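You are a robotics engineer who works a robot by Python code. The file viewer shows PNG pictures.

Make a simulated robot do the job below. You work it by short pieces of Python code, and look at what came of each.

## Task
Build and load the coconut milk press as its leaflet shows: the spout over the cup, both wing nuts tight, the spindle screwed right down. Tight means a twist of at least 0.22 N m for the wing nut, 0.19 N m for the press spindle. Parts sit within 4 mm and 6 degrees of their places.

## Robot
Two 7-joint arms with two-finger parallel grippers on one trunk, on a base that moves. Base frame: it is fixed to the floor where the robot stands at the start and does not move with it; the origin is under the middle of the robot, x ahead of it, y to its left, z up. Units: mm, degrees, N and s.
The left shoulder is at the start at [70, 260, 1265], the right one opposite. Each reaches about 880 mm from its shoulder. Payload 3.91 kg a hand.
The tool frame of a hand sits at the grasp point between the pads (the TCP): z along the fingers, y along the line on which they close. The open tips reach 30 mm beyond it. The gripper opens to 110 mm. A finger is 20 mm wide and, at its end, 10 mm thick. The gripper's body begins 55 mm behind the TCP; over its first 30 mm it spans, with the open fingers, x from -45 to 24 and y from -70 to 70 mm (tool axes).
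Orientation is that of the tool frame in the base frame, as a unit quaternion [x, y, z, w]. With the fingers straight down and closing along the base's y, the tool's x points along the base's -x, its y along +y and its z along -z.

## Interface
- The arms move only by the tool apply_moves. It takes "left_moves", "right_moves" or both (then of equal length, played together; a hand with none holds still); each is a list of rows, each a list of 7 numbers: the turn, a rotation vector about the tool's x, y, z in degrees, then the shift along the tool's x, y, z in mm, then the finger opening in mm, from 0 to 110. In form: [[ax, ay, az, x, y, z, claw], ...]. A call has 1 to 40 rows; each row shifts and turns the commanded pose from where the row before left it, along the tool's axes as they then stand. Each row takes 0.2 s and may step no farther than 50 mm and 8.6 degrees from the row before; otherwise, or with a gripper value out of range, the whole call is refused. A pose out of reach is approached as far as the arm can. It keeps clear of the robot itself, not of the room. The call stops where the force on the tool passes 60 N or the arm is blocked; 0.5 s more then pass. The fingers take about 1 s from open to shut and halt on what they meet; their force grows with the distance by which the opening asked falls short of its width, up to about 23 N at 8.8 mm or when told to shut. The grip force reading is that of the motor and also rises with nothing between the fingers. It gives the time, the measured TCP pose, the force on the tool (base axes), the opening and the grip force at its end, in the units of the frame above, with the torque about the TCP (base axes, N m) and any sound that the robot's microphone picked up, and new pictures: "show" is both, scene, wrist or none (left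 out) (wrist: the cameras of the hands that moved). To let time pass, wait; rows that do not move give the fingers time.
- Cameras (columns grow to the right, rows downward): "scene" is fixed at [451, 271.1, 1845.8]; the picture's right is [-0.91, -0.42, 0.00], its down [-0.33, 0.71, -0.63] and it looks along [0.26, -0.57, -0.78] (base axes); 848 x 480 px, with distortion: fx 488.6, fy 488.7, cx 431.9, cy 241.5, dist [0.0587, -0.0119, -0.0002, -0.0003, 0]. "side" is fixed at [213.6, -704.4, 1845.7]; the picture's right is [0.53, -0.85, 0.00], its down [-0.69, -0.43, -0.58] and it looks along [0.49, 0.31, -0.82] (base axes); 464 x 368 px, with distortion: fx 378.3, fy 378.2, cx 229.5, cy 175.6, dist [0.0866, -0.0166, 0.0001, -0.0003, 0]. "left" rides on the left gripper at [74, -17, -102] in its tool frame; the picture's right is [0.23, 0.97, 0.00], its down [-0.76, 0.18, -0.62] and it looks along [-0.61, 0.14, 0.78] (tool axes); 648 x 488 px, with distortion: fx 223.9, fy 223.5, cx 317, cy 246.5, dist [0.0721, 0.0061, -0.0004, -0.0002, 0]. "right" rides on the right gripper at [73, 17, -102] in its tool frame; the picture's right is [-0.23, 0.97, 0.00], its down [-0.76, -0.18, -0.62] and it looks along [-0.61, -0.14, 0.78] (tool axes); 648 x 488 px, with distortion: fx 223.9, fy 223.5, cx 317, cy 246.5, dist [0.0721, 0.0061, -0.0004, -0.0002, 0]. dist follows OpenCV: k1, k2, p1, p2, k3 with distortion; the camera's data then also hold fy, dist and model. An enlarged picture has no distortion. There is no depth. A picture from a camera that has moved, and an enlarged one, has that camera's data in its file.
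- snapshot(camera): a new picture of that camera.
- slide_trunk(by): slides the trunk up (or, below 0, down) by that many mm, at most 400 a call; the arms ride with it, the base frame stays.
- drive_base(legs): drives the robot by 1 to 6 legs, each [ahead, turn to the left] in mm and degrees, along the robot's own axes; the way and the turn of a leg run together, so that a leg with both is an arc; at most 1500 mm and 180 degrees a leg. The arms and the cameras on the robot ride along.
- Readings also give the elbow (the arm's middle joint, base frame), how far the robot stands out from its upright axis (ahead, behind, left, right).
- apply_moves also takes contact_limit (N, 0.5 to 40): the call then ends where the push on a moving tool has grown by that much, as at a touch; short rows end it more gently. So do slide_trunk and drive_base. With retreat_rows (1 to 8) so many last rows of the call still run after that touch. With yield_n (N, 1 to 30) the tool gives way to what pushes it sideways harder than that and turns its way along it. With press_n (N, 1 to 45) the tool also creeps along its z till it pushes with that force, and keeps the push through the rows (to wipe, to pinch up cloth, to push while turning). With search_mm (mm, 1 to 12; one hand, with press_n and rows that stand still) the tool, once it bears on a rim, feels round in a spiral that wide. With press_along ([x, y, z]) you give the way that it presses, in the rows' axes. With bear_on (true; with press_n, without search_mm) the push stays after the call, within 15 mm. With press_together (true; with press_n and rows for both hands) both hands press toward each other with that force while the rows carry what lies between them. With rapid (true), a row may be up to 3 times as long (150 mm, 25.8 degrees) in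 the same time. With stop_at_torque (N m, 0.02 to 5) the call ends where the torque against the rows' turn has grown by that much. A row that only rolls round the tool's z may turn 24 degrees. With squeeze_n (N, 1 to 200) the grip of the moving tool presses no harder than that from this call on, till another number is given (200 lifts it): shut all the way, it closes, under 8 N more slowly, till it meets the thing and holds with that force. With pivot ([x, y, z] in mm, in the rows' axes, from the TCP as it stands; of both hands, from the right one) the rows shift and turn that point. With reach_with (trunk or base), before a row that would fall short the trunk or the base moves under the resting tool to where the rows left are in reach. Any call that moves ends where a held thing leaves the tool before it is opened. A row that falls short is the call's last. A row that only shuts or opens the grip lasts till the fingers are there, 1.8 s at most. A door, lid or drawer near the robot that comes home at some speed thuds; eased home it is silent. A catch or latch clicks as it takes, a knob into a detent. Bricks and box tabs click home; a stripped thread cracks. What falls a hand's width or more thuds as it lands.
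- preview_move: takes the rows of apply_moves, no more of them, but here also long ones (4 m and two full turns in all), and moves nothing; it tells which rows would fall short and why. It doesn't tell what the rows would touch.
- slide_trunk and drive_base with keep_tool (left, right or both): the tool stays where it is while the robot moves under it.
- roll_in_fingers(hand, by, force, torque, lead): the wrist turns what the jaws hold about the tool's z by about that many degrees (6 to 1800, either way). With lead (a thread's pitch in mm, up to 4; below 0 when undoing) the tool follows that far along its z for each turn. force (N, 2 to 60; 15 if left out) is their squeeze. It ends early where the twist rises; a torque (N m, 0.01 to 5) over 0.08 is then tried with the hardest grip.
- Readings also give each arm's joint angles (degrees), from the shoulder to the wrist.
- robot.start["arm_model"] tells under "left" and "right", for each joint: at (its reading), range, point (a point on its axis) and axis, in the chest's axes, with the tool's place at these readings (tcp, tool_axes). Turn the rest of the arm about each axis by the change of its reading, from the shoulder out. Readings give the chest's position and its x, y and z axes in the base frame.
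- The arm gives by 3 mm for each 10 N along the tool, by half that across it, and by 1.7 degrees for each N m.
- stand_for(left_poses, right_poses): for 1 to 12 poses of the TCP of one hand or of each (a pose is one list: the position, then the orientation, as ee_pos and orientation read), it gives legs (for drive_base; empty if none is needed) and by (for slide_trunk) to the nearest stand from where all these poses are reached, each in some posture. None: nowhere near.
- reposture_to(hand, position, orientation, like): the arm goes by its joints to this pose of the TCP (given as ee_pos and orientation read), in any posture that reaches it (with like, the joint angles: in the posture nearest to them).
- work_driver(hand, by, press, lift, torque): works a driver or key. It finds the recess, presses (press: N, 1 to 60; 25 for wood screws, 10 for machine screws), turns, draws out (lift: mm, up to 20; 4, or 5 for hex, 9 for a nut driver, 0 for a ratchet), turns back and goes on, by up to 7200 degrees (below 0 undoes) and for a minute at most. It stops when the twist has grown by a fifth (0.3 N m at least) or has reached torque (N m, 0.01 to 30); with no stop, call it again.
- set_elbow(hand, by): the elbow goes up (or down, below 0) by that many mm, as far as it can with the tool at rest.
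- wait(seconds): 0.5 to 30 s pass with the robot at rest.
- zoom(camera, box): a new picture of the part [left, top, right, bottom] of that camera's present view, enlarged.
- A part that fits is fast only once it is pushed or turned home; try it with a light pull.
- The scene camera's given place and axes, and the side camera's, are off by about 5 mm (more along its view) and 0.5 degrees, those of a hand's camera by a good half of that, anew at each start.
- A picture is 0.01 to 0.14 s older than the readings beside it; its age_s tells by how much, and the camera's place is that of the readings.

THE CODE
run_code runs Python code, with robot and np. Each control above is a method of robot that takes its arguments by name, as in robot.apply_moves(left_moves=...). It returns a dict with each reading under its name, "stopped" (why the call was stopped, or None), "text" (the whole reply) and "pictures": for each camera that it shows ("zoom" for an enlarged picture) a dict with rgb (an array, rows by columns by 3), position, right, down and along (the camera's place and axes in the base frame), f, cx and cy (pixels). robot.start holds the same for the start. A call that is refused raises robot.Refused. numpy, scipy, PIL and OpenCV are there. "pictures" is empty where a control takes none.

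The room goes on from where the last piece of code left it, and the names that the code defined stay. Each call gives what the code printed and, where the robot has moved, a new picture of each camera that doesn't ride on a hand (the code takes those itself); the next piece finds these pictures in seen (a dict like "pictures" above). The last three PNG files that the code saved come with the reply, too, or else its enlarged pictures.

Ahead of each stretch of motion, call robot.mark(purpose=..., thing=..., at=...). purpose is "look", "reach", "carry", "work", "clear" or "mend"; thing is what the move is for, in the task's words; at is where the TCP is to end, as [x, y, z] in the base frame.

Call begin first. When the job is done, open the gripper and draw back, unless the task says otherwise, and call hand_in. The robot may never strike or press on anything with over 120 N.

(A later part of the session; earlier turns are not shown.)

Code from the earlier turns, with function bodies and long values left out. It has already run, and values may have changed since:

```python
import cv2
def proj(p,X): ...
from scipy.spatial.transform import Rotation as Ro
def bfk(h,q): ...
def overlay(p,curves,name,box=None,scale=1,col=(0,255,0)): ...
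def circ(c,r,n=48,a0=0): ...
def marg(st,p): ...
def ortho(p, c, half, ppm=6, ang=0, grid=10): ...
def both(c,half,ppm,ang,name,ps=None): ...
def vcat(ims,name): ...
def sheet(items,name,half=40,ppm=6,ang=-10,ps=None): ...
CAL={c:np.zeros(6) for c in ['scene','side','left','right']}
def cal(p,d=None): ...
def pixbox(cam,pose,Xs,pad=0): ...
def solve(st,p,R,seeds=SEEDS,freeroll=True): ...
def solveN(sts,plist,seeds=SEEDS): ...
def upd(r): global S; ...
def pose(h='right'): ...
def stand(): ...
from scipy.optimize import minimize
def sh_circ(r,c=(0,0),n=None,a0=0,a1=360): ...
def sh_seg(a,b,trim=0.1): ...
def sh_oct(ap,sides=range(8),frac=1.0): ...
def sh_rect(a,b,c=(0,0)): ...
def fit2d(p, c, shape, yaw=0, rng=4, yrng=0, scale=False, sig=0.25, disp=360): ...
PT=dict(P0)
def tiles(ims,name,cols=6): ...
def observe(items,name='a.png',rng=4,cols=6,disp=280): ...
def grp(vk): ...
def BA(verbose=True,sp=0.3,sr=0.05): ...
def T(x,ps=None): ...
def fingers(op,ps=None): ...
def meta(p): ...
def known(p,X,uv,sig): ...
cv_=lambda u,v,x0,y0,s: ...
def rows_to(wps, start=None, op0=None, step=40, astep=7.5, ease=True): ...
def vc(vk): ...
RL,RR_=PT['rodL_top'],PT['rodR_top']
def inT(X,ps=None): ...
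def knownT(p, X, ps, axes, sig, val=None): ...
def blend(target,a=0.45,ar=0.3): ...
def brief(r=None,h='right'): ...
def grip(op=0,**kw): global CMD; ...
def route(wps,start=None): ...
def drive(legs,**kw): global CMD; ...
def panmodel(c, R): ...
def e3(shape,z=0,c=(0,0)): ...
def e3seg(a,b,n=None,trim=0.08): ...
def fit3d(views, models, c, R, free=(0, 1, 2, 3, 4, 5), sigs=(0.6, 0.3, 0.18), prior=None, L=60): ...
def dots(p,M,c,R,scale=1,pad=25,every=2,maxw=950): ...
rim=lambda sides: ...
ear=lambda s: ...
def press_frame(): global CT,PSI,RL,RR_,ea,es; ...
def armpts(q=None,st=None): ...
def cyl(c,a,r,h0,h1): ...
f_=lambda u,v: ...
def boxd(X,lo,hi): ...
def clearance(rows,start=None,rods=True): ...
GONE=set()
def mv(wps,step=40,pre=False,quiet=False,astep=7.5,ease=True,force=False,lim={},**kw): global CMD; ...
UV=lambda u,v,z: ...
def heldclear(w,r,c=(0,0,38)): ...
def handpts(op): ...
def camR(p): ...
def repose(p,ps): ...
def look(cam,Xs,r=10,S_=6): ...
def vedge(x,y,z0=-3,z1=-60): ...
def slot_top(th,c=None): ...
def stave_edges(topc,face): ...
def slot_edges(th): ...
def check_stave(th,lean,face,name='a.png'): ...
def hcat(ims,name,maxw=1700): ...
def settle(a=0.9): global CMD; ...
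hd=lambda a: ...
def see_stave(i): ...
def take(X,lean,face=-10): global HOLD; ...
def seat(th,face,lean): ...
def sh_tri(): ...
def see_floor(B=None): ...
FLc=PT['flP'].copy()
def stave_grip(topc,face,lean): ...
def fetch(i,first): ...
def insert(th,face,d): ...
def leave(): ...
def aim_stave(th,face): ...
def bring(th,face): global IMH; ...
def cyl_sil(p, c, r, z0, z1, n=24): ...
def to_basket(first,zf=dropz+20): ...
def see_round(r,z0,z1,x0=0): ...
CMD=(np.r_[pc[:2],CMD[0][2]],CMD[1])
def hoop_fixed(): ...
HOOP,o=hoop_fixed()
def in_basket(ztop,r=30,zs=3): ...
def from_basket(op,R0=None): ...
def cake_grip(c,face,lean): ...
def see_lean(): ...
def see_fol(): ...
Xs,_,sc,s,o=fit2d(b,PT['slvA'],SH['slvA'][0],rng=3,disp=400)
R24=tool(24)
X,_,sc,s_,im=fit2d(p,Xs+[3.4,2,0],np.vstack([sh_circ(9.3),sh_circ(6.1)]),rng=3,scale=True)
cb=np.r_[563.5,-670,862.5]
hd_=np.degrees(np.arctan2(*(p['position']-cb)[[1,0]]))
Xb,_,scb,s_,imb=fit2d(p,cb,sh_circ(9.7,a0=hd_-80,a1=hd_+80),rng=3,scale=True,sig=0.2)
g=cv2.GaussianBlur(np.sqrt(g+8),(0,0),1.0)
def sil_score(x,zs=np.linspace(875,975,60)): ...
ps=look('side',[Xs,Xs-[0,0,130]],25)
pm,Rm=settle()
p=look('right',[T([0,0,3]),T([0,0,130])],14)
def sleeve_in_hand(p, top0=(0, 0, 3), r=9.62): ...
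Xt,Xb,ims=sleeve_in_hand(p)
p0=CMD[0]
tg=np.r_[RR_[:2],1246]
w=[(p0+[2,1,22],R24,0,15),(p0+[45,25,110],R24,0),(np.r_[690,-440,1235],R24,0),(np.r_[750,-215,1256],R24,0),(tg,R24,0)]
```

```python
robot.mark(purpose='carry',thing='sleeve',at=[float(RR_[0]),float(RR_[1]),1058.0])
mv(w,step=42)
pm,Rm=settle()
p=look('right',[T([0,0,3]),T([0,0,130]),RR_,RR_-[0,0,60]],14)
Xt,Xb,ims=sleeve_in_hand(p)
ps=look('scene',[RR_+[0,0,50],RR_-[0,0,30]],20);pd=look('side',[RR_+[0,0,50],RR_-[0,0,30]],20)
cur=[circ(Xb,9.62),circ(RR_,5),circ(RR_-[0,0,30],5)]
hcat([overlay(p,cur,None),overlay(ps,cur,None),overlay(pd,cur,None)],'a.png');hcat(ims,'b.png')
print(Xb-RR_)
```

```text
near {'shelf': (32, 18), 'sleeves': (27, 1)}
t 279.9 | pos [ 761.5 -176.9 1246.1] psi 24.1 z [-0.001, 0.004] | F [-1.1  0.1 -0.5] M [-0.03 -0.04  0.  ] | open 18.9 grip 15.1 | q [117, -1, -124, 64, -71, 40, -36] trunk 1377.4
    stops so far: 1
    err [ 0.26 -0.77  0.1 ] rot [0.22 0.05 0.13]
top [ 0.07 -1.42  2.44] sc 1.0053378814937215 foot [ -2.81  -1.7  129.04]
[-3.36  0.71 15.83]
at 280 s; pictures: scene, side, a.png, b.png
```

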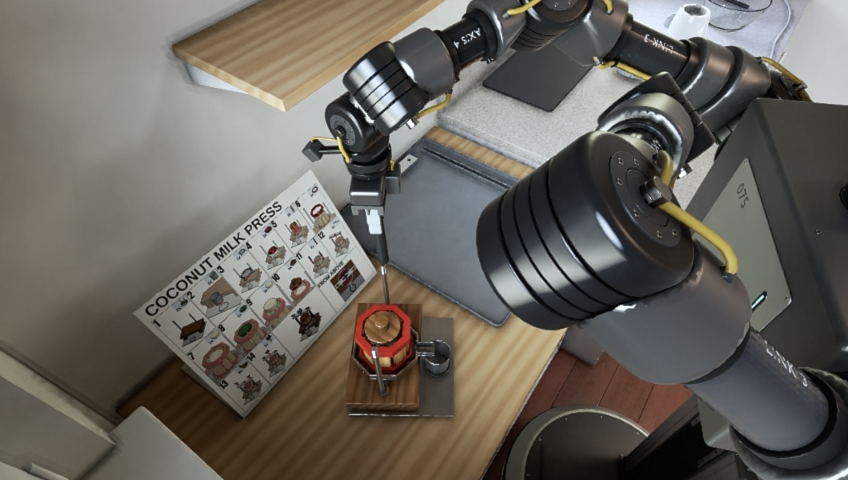

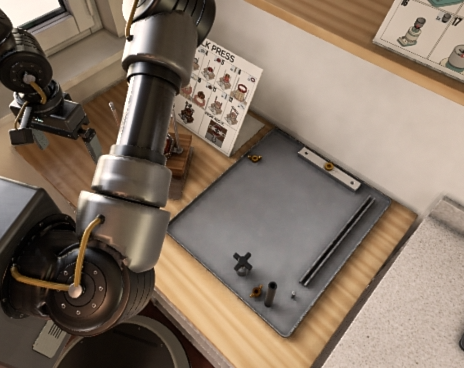

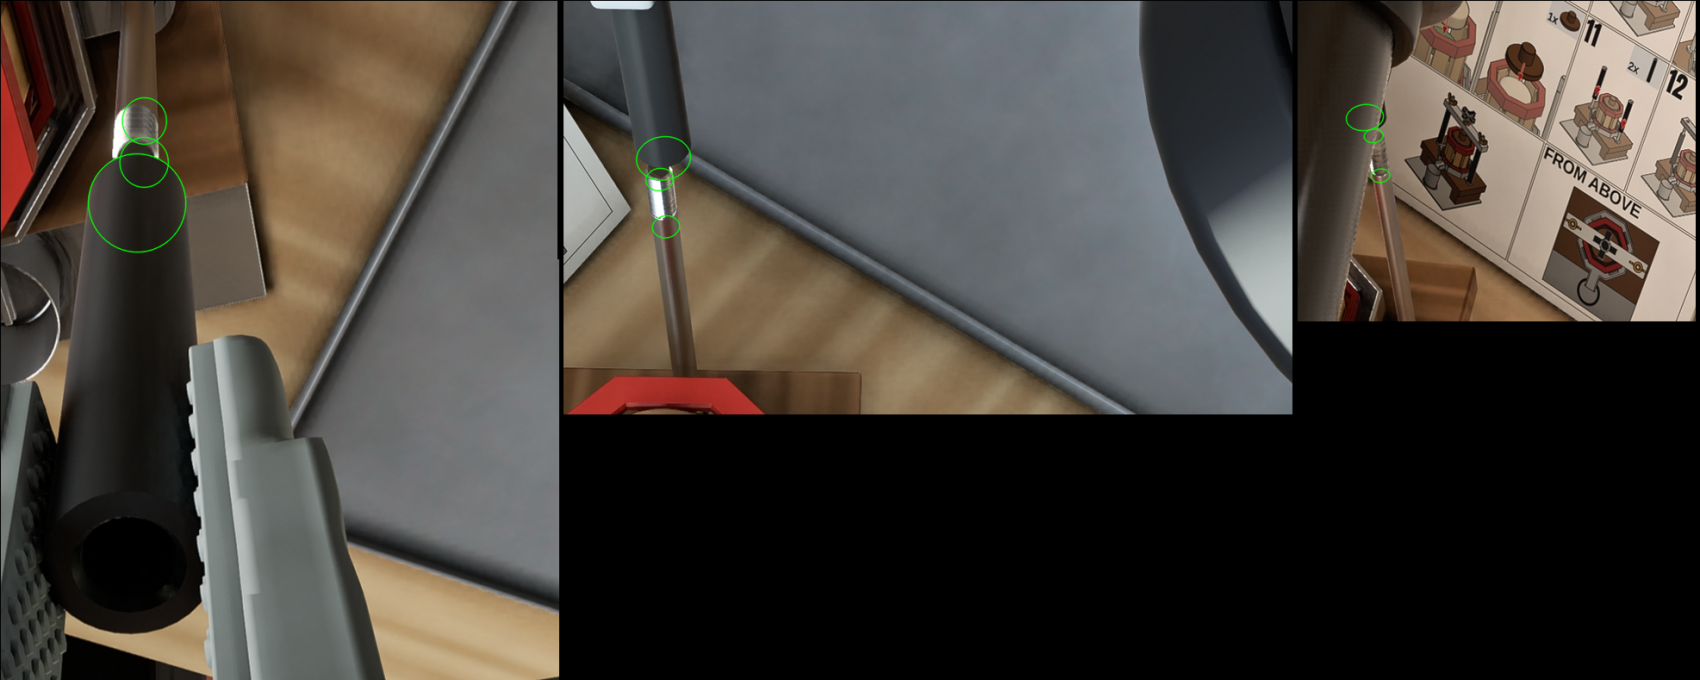

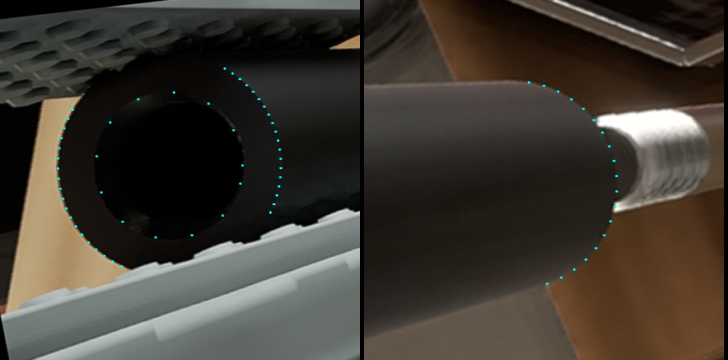

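```python
def cylfit(p,A,B,r,rng=3.0,tilt=True,sg=0.22,show=True,fixr=False):
    # silhouette fit of the cylinder A-B; gives the plane (normal, point) through its axis and the camera
    A=np.array(A,float);B=np.array(B,float);ax=(B-A)/np.linalg.norm(B-A);o=p['position'];v=A-o;v-=ax*(v@ax);D=np.linalg.norm(v);v/=D;n=np.cross(ax,v)
    ppm=p['f']/(((A+B)/2-o)@p['along']);g=cv2.GaussianBlur(np.sqrt(np.asarray(p['rgb']).astype(np.float32)+8),(0,0),max(0.7,sg*ppm));s=np.linspace(0,1,50)[:,None]
    def edge(x,sgn,e=0):
        rr=r+x[2]+e;C=A+(B-A)*s+n*(x[0]+(x[1]-x[0])*s);b=np.arcsin(min(.99,rr/D));return C+rr*(sgn*n*np.cos(b)-v*np.sin(b))
    def sc(x):
        t=0
        for sgn in (1,-1):
            u0=proj(p,edge(x,sgn,-0.2)).astype(np.float32);u1=proj(p,edge(x,sgn,0.2)).astype(np.float32)
            d=cv2.remap(g,u1[None,:,0],u1[None,:,1],cv2.INTER_LINEAR)[0]-cv2.remap(g,u0[None,:,0],u0[None,:,1],cv2.INTER_LINEAR)[0]
            t+=np.mean(np.sqrt(np.linalg.norm(d,axis=1)+0.02))
        return -t
    gs=np.arange(-rng,rng+.01,0.25)
    cand=[(a,a+b,dr) for a in gs for b in (np.arange(-2,2.1,0.5) if tilt else [0]) for dr in ([0] if fixr else (-0.3,0,0.3))];x=np.array(min(cand,key=sc),float)
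    M=np.array([[1,1,0]]+([[0,1,0]] if tilt else [])+([] if fixr else [[0,0,1]]),float)
    rs=minimize(lambda y:sc(x+y@M),np.zeros(len(M)),method='Nelder-Mead',options=dict(initial_simplex=np.vstack([np.zeros(len(M)),np.eye(len(M))*0.15]),xatol=0.01,fatol=1e-5));x=x+rs.x@M
    A1,B1=A+n*x[0],B+n*x[1];N=np.cross(A1-o,B1-o);N/=np.linalg.norm(N);N*=np.sign(N@n)
    E=[edge(x,1),edge(x,-1)];uv=proj(p,np.vstack(E));m=4*ppm;box=[uv[:,0].min()-m,uv[:,1].min()-m,uv[:,0].max()+m,uv[:,1].max()+m]
    im=overlay(p,[e[i:i+3] for e in E for i in range(0,48,8)],None,box,min(4,420/(box[3]-box[1]),420/(box[2]-box[0])))
    return (N,o),x,im
def atz(planes,z):
    A=np.array([N[:2] for N,o in planes]);b=np.array([N@o-N[2]*z for N,o in planes]);return np.r_[np.linalg.lstsq(A,b,rcond=None)[0],z]
def sleeve_rod(p,ps,Xt,Xb,ROD):
    d=Xt-Xb
    a=cylfit(p,Xb+d*0.02,Xb+d*0.55,9.62);b=cylfit(ps,Xb+d*0.08,Xb+d*0.68,9.62)
    c=cylfit(p,ROD-[0,0,90],ROD-[0,0,12],5);e=cylfit(ps,ROD-[0,0,110],ROD-[0,0,8],5)
    print([k[1] for k in (a,b,c,e)])
    s0,s1=atz([a[0],b[0]],Xb[2]),atz([a[0],b[0]],Xt[2]);r0,r1=atz([c[0],e[0]],ROD[2]),atz([c[0],e[0]],ROD[2]-100)
    print('sleeve foot',s0,'top',s1,'in tool',inT(s0,p['tool']),inT(s1,p['tool']));print('rod top',r0,'100 lower',r1,'-> shift',r0-s0)
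    hcat([k[2] for k in (a,b,c,e)],'a.png');return s0,s1,r0,r1
s0,s1,r0,r1=sleeve_rod(p,ps,Xt,Xb,RR_)
```

```text
[array([-0.16, -0.09, -0.  ]), array([-0.57, -0.4 ,  0.33]), array([-2.1 , -1.8 , -0.06]), array([ 0.17, -0.02, -0.07])]
sleeve foot [ 757.12 -175.38 1117.3 ] top [ 760.41 -174.95 1243.9 ] in tool [ -3.49  -2.04 129.04] [-0.27 -1.54  2.44]
rod top [ 760.11 -174.54 1101.46] 100 lower [ 760.07 -174.16 1001.46] -> shift [  2.99   0.84 -15.83]
at 280 s; pictures: a.png
```

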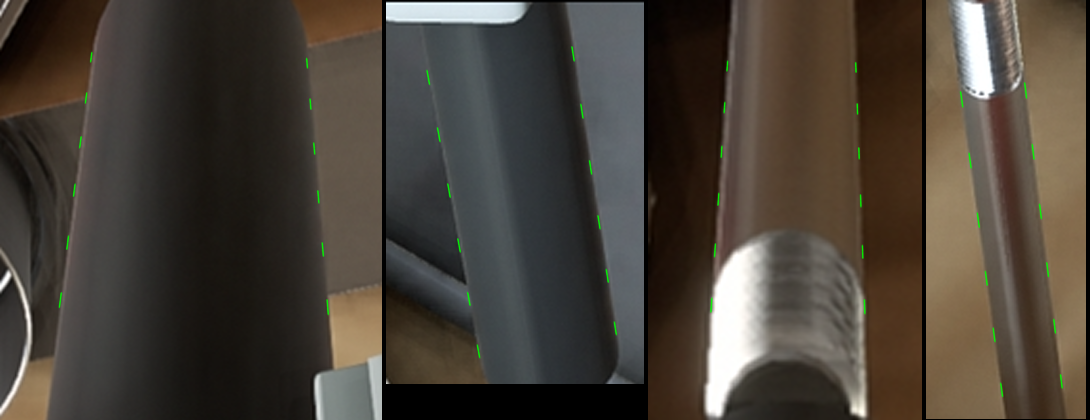

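```python
def align_pose(ps,s0,s1,tgt,axis=(0,0,1),base=None):
    # pose that brings the held line s0-s1 onto the given axis with s0 at tgt; applied as a change to the commanded pose
    d=(s1-s0)/np.linalg.norm(s1-s0);a=np.array(axis,float);w_=np.cross(d,a);Rr=Ro.from_rotvec(w_).as_matrix()
    pn=np.array(tgt,float)+Rr@(ps[0]-s0);b=base or CMD
    return b[0]+(pn-ps[0]),Rr@b[1]
pn,Rn=align_pose(p['tool'],s0,s1,np.r_[r0[:2],RR_[2]+5])
print(pn,CMD[0])
mv([(pn,Rn,0)],step=6)
sl0,sl1=inT(s0,p['tool']),inT(s1,p['tool'])
def meas_sleeve(ROD):
    global p,ps,s0,s1,r0,r1
    p=look('right',[T([0,0,3]),T([0,0,130]),ROD,ROD-[0,0,90]],14)
    ps=look('scene',[ROD+[0,0,110],ROD-[0,0,110]],20)
    s0,s1,r0,r1=sleeve_rod(p,ps,T(sl1,p['tool']),T(sl0,p['tool']),ROD)
    cur=[circ(s0,9.8),circ(r0,5)]
    hcat([overlay(p,cur,None),overlay(ps,cur,None)[:,:400]],'b.png')
settle();meas_sleeve(RR_)
```

```text
[ 760.93 -175.88 1235.53] [ 761.3  -176.28 1246.3 ]
   near {'shelf': (43, 1)}
t 281.4 | pos [ 760.2 -175.9 1235.5] psi 23.9 z [0.027, 0.008] | F [-0.9 -0.2  0. ] M [ 0.01  0.02 -0.04] | open 18.9 grip 14.6 | q [116, 0, -122, 67, -70, 35, -33] trunk 1377.4
    stops so far: 1
    err [-0.73 -0.02 -0.03] rot [ 0.12 -0.1  -0.12]
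[array([-0.02, -0.07,  0.02]), array([-0.75, -0.83,  0.32]), array([-2.94, -2.56, -0.  ]), array([ 0.16, -0.02, -0.06])]
sleeve foot [ 759.09 -175.31 1106.01] top [ 758.73 -175.42 1232.66] in tool [ -4.28  -2.27 129.02] [-1.22 -1.9   2.42]
rod top [ 759.63 -173.85 1101.46] 100 lower [ 759.52 -173.37 1001.46] -> shift [ 0.53  1.46 -4.55]
at 281 s; pictures: scene, side, a.png, b.png
```

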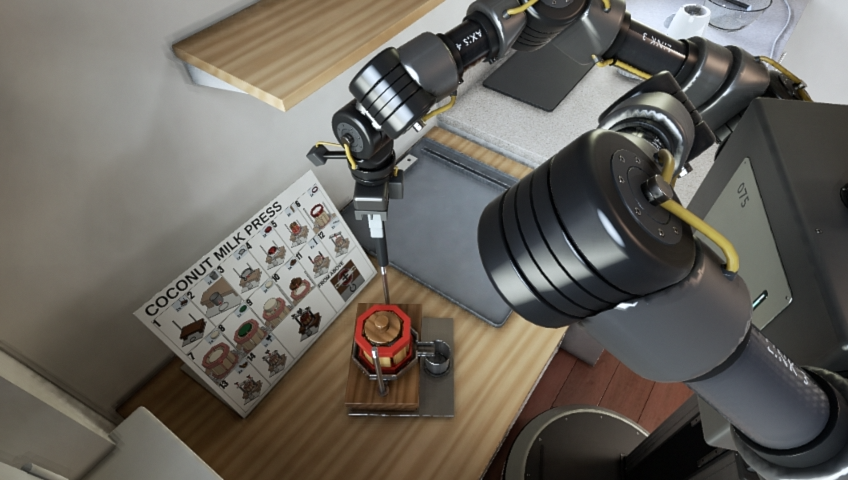

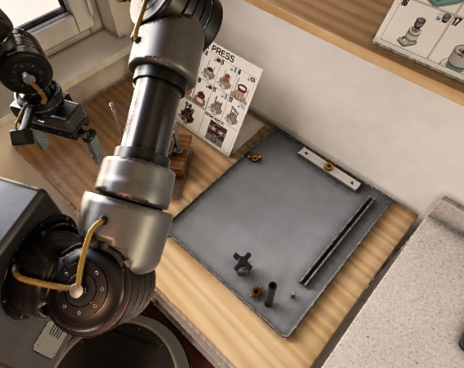

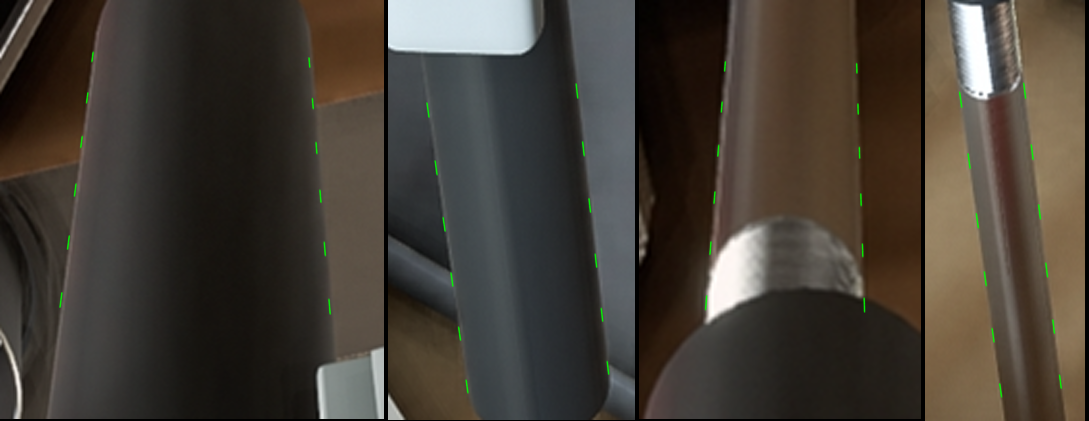

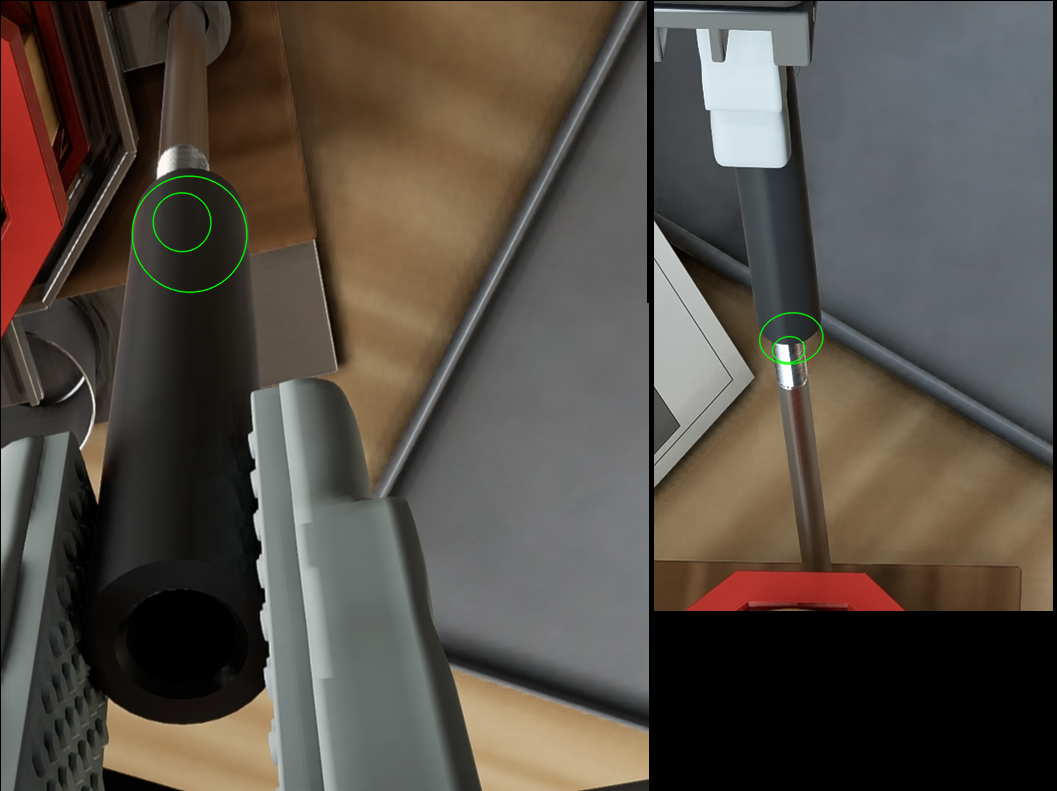

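```python
ps2=look('scene',[RR_+[0,0,30],RL,RL-[0,0,180],HOOP],20)
cur=[circ(RR_,4),circ(RR_-[0,0,24],5),circ(RL,4),circ(RL-[0,0,24],5),circ(np.r_[RL[:2],928],5),circ(np.r_[FLc[:2],1040],14),circ(s0,10)]
o=overlay(ps2,cur,None,None,1.5)
print(o.shape,CAL,ps2['position'],ps['position'],ps2['f'],ps['f'])
def crop(p,X,r,k,cur):
    uv=proj(p,X);return overlay(p,cur,None,[uv[0]-r,uv[1]-r,uv[0]+r,uv[1]+r],k)
hcat([crop(ps2,RR_,70,4,cur),crop(ps2,RL,70,4,cur),crop(ps2,RR_,70,4,[])],'a.png');hcat([o],'b.png')
```

```text
(1515, 1272, 3) {'scene': array([-1.35,  2.46,  5.25, -0.09,  0.08, -0.02]), 'side': array([-0.73,  0.51,  6.84,  0.11, -0.07,  0.05]), 'left': array([0., 0., 0., 0., 0., 0.]), 'right': array([ 1.94,  2.39, -7.51, -0.19,  0.07,  0.02])} [ 451.   271.1 1845.8] [ 451.   271.1 1845.8] 2936.6 2936.6
at 281 s; pictures: a.png, b.png
```

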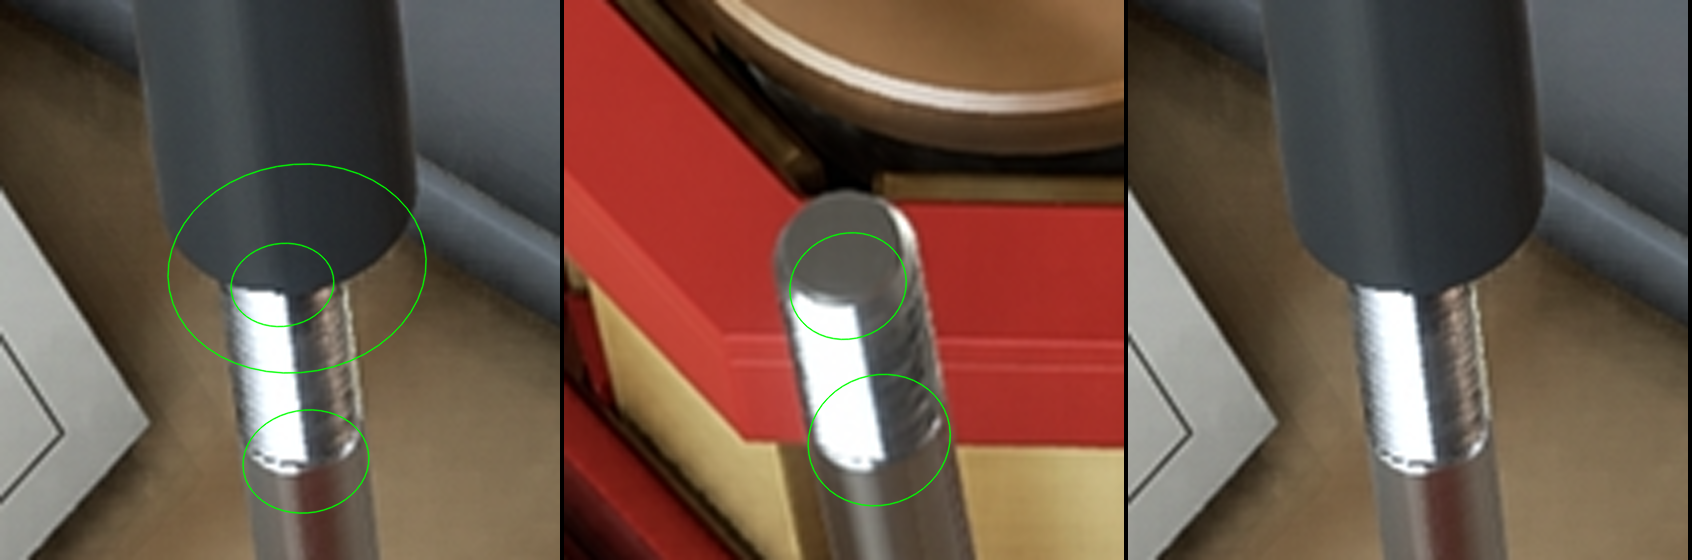

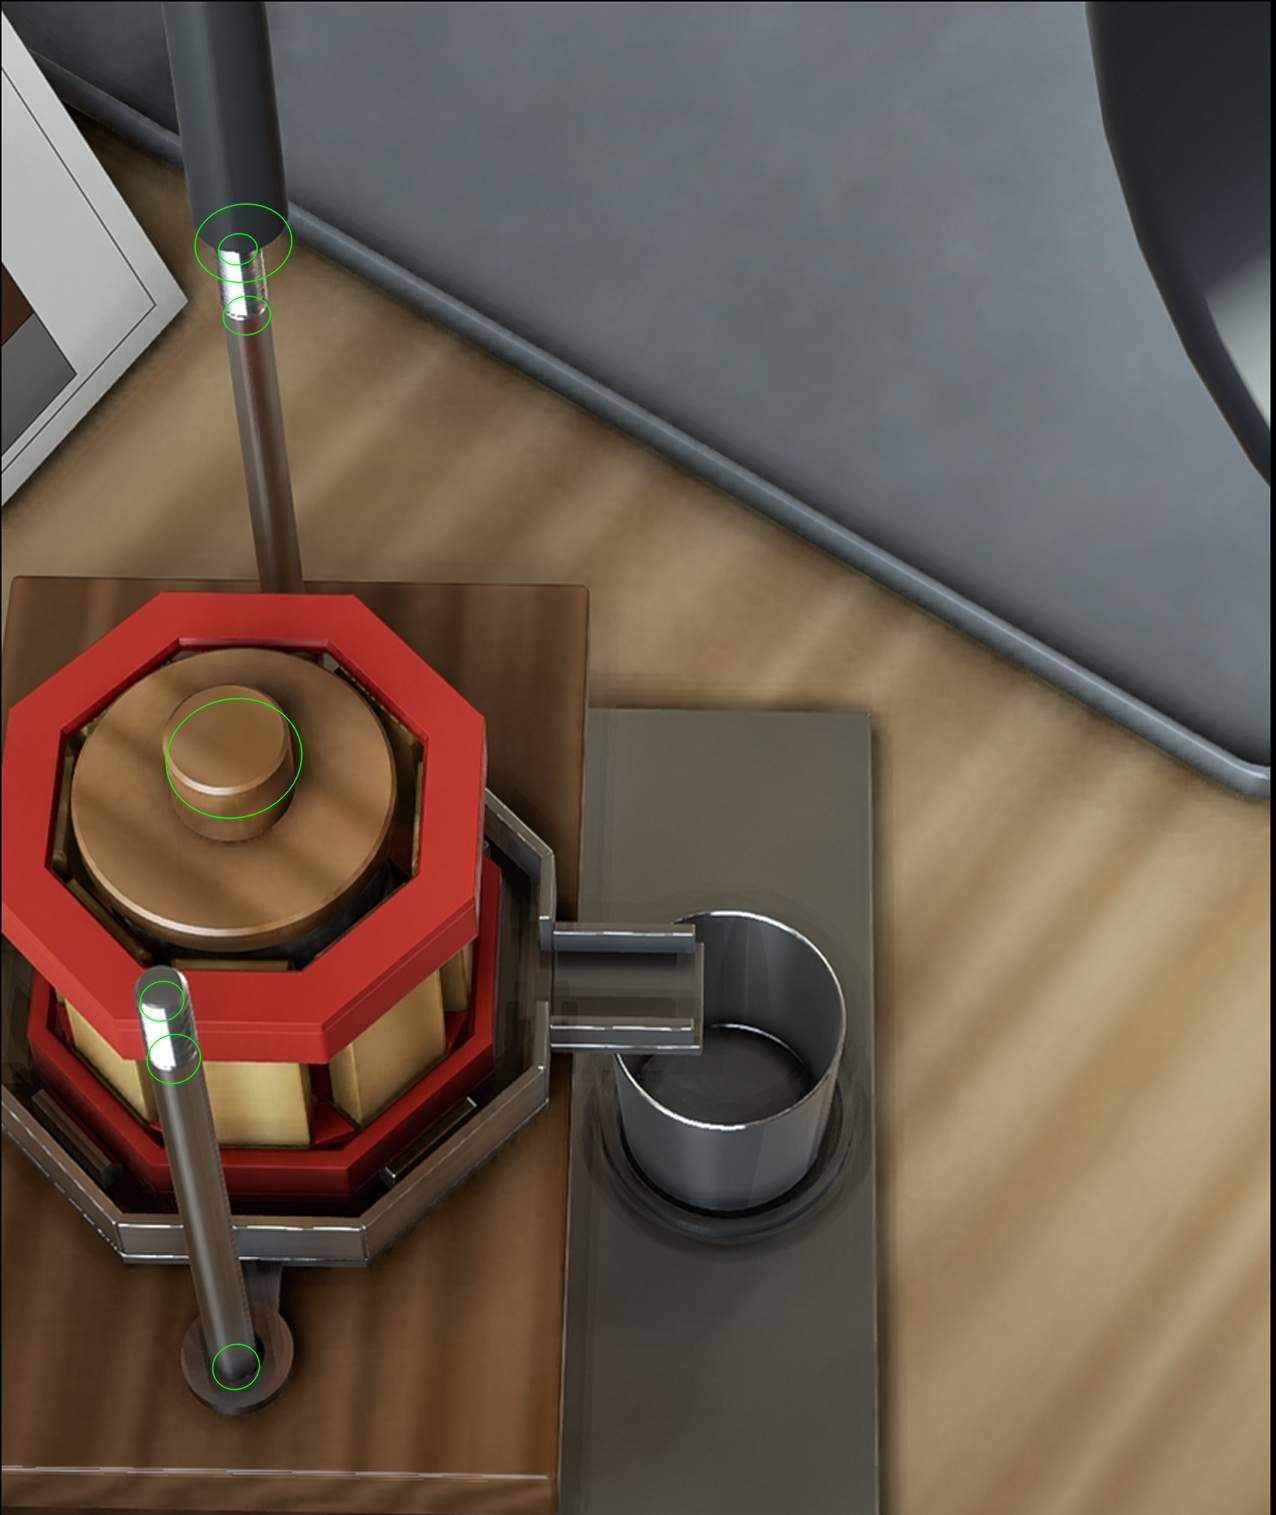

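```python
def lk(cam,Xs,r=10,S_=6): return cal(look(cam,Xs,r,S_))
def sleeve_in_hand(p,top0=(0,0,0),r=10):
    ps=p['tool'];ct=T(top0,ps)
    Xt,_,sct,_,im1=fit2d(p,ct,np.vstack([sh_circ(r,a0=150,a1=250),sh_circ(r,a0=-25,a1=65),sh_circ(r*0.656)]),rng=3,scale=True)
    k=1/sct;Xt=p['position']+k*(Xt-p['position'])
    cb=Xt+ps[1][:,2]*130.6;h=np.degrees(np.arctan2(*(p['position']-cb)[[1,0]]))
    Xb,_,scb,_,im2=fit2d(p,cb,sh_circ(r,a0=h-80,a1=h+80),rng=5,scale=False,sig=0.2)
    print('top',inT(Xt,ps),'sc',sct,'foot',inT(Xb,ps))
    return Xt,Xb,[im1,im2]
def sleeve_rod(p,ps,Xt,Xb,ROD):
    d=Xt-Xb
    a=cylfit(p,Xb+d*0.02,Xb+d*0.55,10);b=cylfit(ps,Xb+d*0.04,Xb+d*0.66,10)
    c=cylfit(p,ROD-[0,0,100],ROD-[0,0,22],5);e=cylfit(ps,ROD-[0,0,110],ROD-[0,0,8],5)
    print([k[1] for k in (a,b,c,e)])
    s0,s1=atz([a[0],b[0]],Xb[2]),atz([a[0],b[0]],Xt[2]);r0,r1=atz([c[0],e[0]],ROD[2]),atz([c[0],e[0]],ROD[2]-100)
    print('sleeve foot',s0,'top',s1,'in tool',inT(s0,p['tool']),inT(s1,p['tool']));print('rod top',r0,'100 lower',r1,'-> shift',r0-s0)
    hcat([k[2] for k in (a,b,c,e)],'a.png');return s0,s1,r0,r1
def meas_sleeve(ROD):
    global p,ps,s0,s1,r0,r1
    p=lk('right',[T([0,0,0]),T([0,0,130]),ROD,ROD-[0,0,100]],14)
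    ps=lk('scene',[ROD+[0,0,110],ROD-[0,0,110]],20)
    Xt,Xb,ims=sleeve_in_hand(p)
    s0,s1,r0,r1=sleeve_rod(p,ps,Xt,Xb,ROD)
    cur=[circ(s0,10),circ(r0,5)]
    hcat([crop(p,s0,130,2,cur),crop(ps,s0,70,4,cur)]+ims,'b.png')
meas_sleeve(RR_)
```

```text
top [-1.81  0.24  0.3 ] sc 0.9968854946041442 foot [ -4.54   0.17 130.83]
[array([-0.14, -0.18, -0.01]), array([ 0.7 ,  1.06, -0.03]), array([-0.64, -0.35,  0.11]), array([ 0.15, -0.04, -0.06])]
sleeve foot [ 760.54 -177.38 1104.21] top [ 760.25 -177.22 1234.76] in tool [ -3.85   0.21 130.85] [-0.51  0.36  0.34]
rod top [ 761.01 -175.89 1101.46] 100 lower [ 760.99 -175.52 1001.46] -> shift [ 0.47  1.5  -2.74]
at 281 s; pictures: a.png, b.png
```

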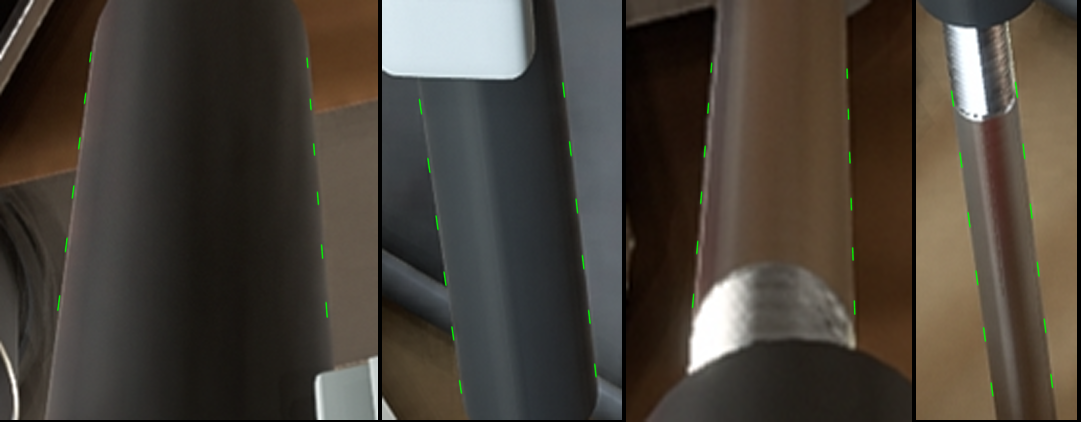

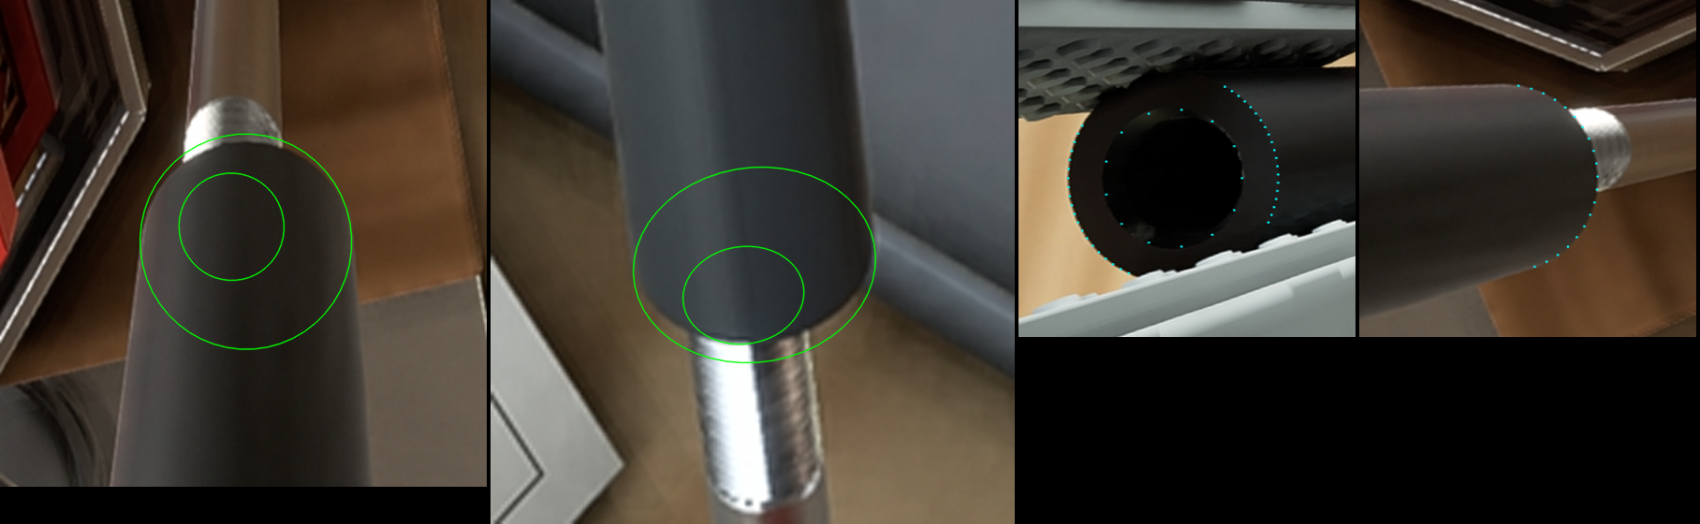

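```python
d=r0-s0;p0,R0=CMD;p1=p0+[d[0],d[1],-2.0]
w=[(p1,R0,0),(p1+[0,0.05,-14],R0,0,5),(np.r_[p1[:2]+[0,0.5],1070],R0,0,15),(np.r_[p1[:2]+[0,0.5],1052],R0,0,4)]
mv(w,ease=False,lim={'rods':-20},contact_limit=5)
p=lk('right',[T([0,0,-30]),T([0,0,130])],18);ps=lk('scene',[RR_,RR_-[0,0,170]],25)
hcat([p['rgb'],ps['rgb'][:,:500]],'a.png')
```

```text
near {'rods': (1, 19)}
t 289.8 | pos [ 761.  -174.9 1058.2] psi 24.0 z [0.027, 0.006] | F [3.5 0.  0.4] M [ 0.02 -0.03 -0.02] | open 18.9 grip 15.4 | q [99, 0, -127, 66, -58, 21, -30] trunk 1377.1
    stops so far: 1 / stopped in row 19 (right hand): TOUCH
    err [-0.03 -0.29  6.2 ] rot [-0.08 -0.08  0.03]
at 290 s; pictures: scene, side, a.png
```

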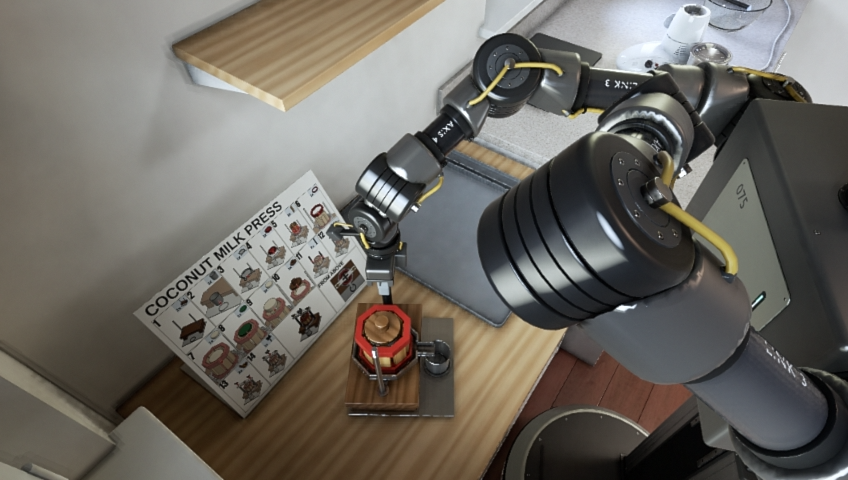

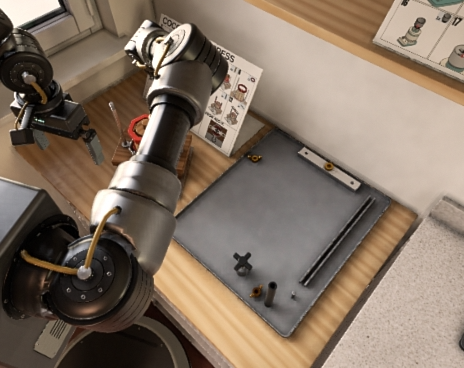

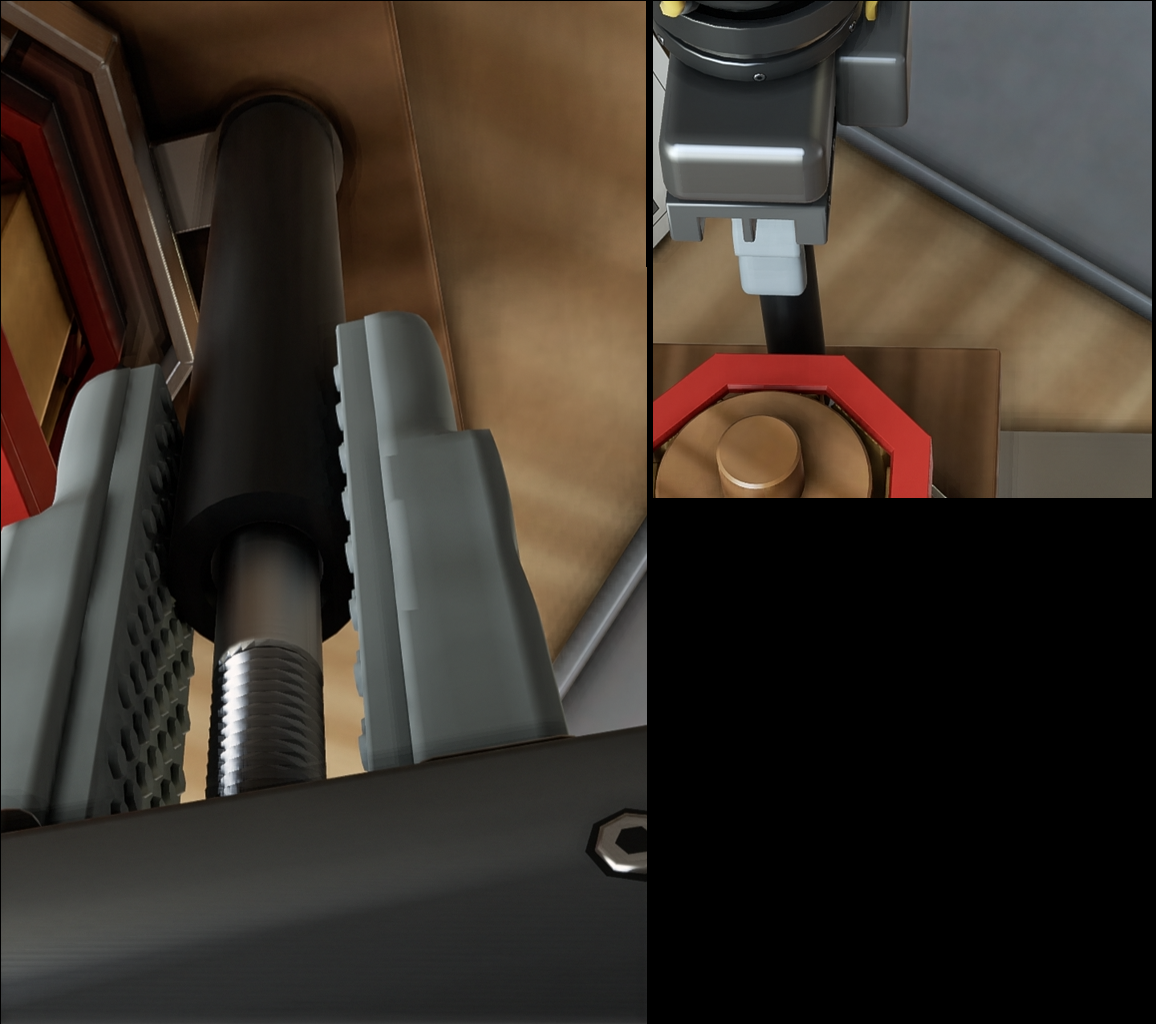

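```python
robot.mark(purpose='clear',thing='sleeve',at=[761.0,-176.0,1150.0])
grip(36)
p=lk('right',[T([0,0,-10]),T([0,0,130])],18)
cur=[circ(np.r_[RR_[:2],928],10),circ(np.r_[RR_[:2],1058.5],10)]
im0=overlay(p,cur,None)
p0=CMD[0];tgB=np.r_[PT['slvB'][:2],1039]
w=[(np.r_[p0[:2],1148],R24,36,30),(np.r_[725,-260,1160],R24,36),(np.r_[560,-580,1085],R24,36),(tgB,R24,36)]
mv(w,pre=True,lim={'rods':-20})
hcat([im0],'a.png')
```

```text
t 290.6 | pos [ 760.9 -174.9 1058.9] psi 24.0 z [0.027, 0.006] | F [0.3 0.3 0. ] M [0.   0.01 0.02] | open 36.0 grip 0.0 | q [99, 0, -127, 66, -58, 21, -30] trunk 1377.2
    right_mean force: [0.92, 0.02, 0.32] / stops so far: 1
   near {'sleeves': (21, 18), 'rods': (19, 2)}
18 rows
at 291 s; pictures: scene, side, a.png
```

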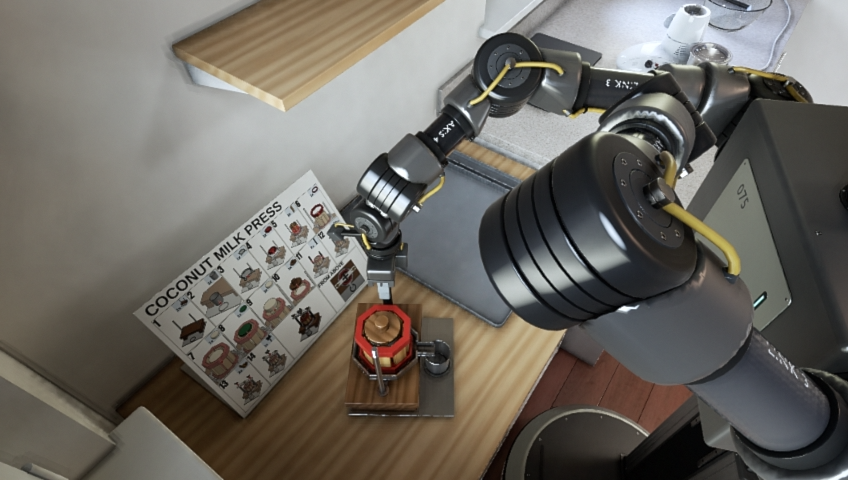

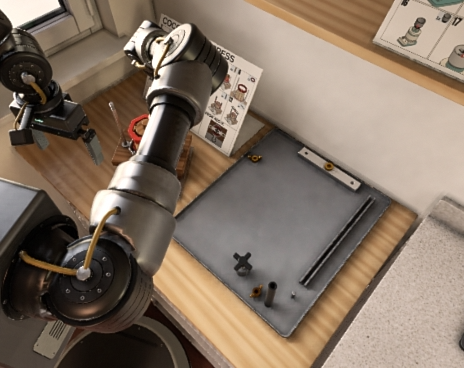

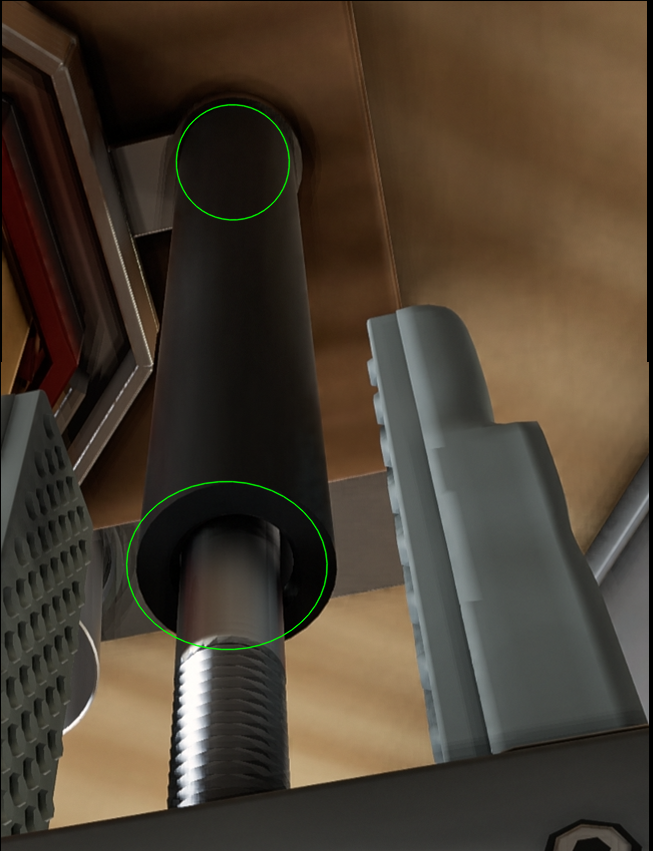

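```python
robot.mark(purpose='reach',thing='sleeve',at=[float(PT['slvB'][0]),float(PT['slvB'][1]),993.0])
mv(w,step=45,lim={'rods':-20})
settle()
p=lk('right',[PT['slvB'],PT['slvB']-[0,0,130]],14)
Xs,_,sc,s_,im=fit2d(p,PT['slvB'],np.vstack([sh_circ(10),sh_circ(6.56)]),rng=3,scale=True)
print(Xs-PT['slvB'],sc);hcat([im,p['rgb']],'a.png')
```

```text
near {'sleeves': (21, 17), 'rods': (19, 2)}
t 295.3 | pos [ 516.3 -626.7 1043. ] psi 24.0 z [-0.003, -0.005] | F [-0.1  1.   0.7] M [ 0.02 -0.04  0.02] | open 36.0 grip 0.1 | q [111, 84, -132, 138, -74, -14, -49] trunk 1375.5
    stops so far: 1
    err [0.61 1.12 4.  ] rot [-0.27  0.18  0.01]
[-0.55 -0.17  0.  ] 0.9990505567458411
at 295 s; pictures: scene, side, a.png
```

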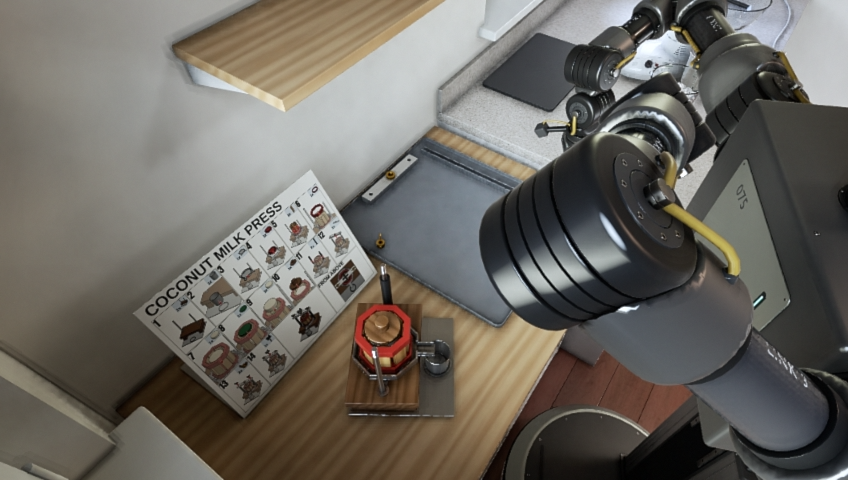

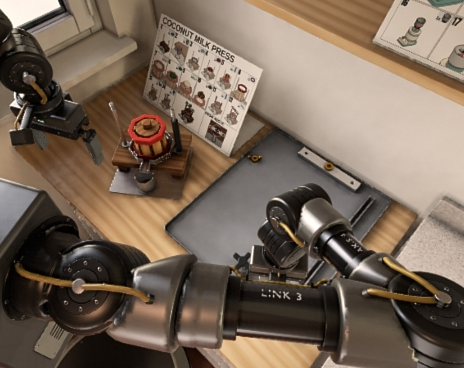

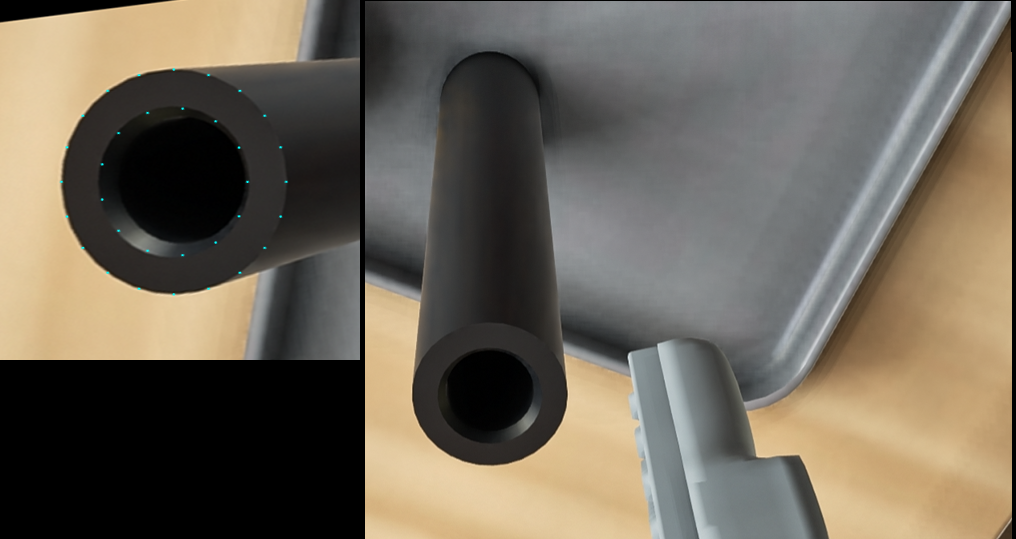

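```python
GONE.add('slvB')
tg=np.r_[Xs[:2],993.0]
mv([(tg+[0,0,22],R24,36,20),(tg,R24,30,12)])
pm,Rm=settle()
p=lk('right',[Xs,Xs-[0,0,130]],14)
Xt,Xb,ims=sleeve_in_hand(p);hcat(ims,'a.png')
```

```text
t 296.7 | pos [ 515.3 -629.8  991.8] psi 24.0 z [-0.001, -0.004] | F [ 0.2 -0.7 -0.3] M [-0.03 -0.02  0.03] | open 30.0 grip 0.1 | q [94, 82, -128, 132, -63, -21, -55] trunk 1375.6
    stops so far: 1
    err [ 0.15 -1.81 -1.2 ] rot [-0.25  0.06  0.01]
top [-0.41 -2.1  -0.76] sc 1.0068376655721676 foot [ -0.09  -2.61 129.84]
at 297 s; pictures: scene, side, a.png
```

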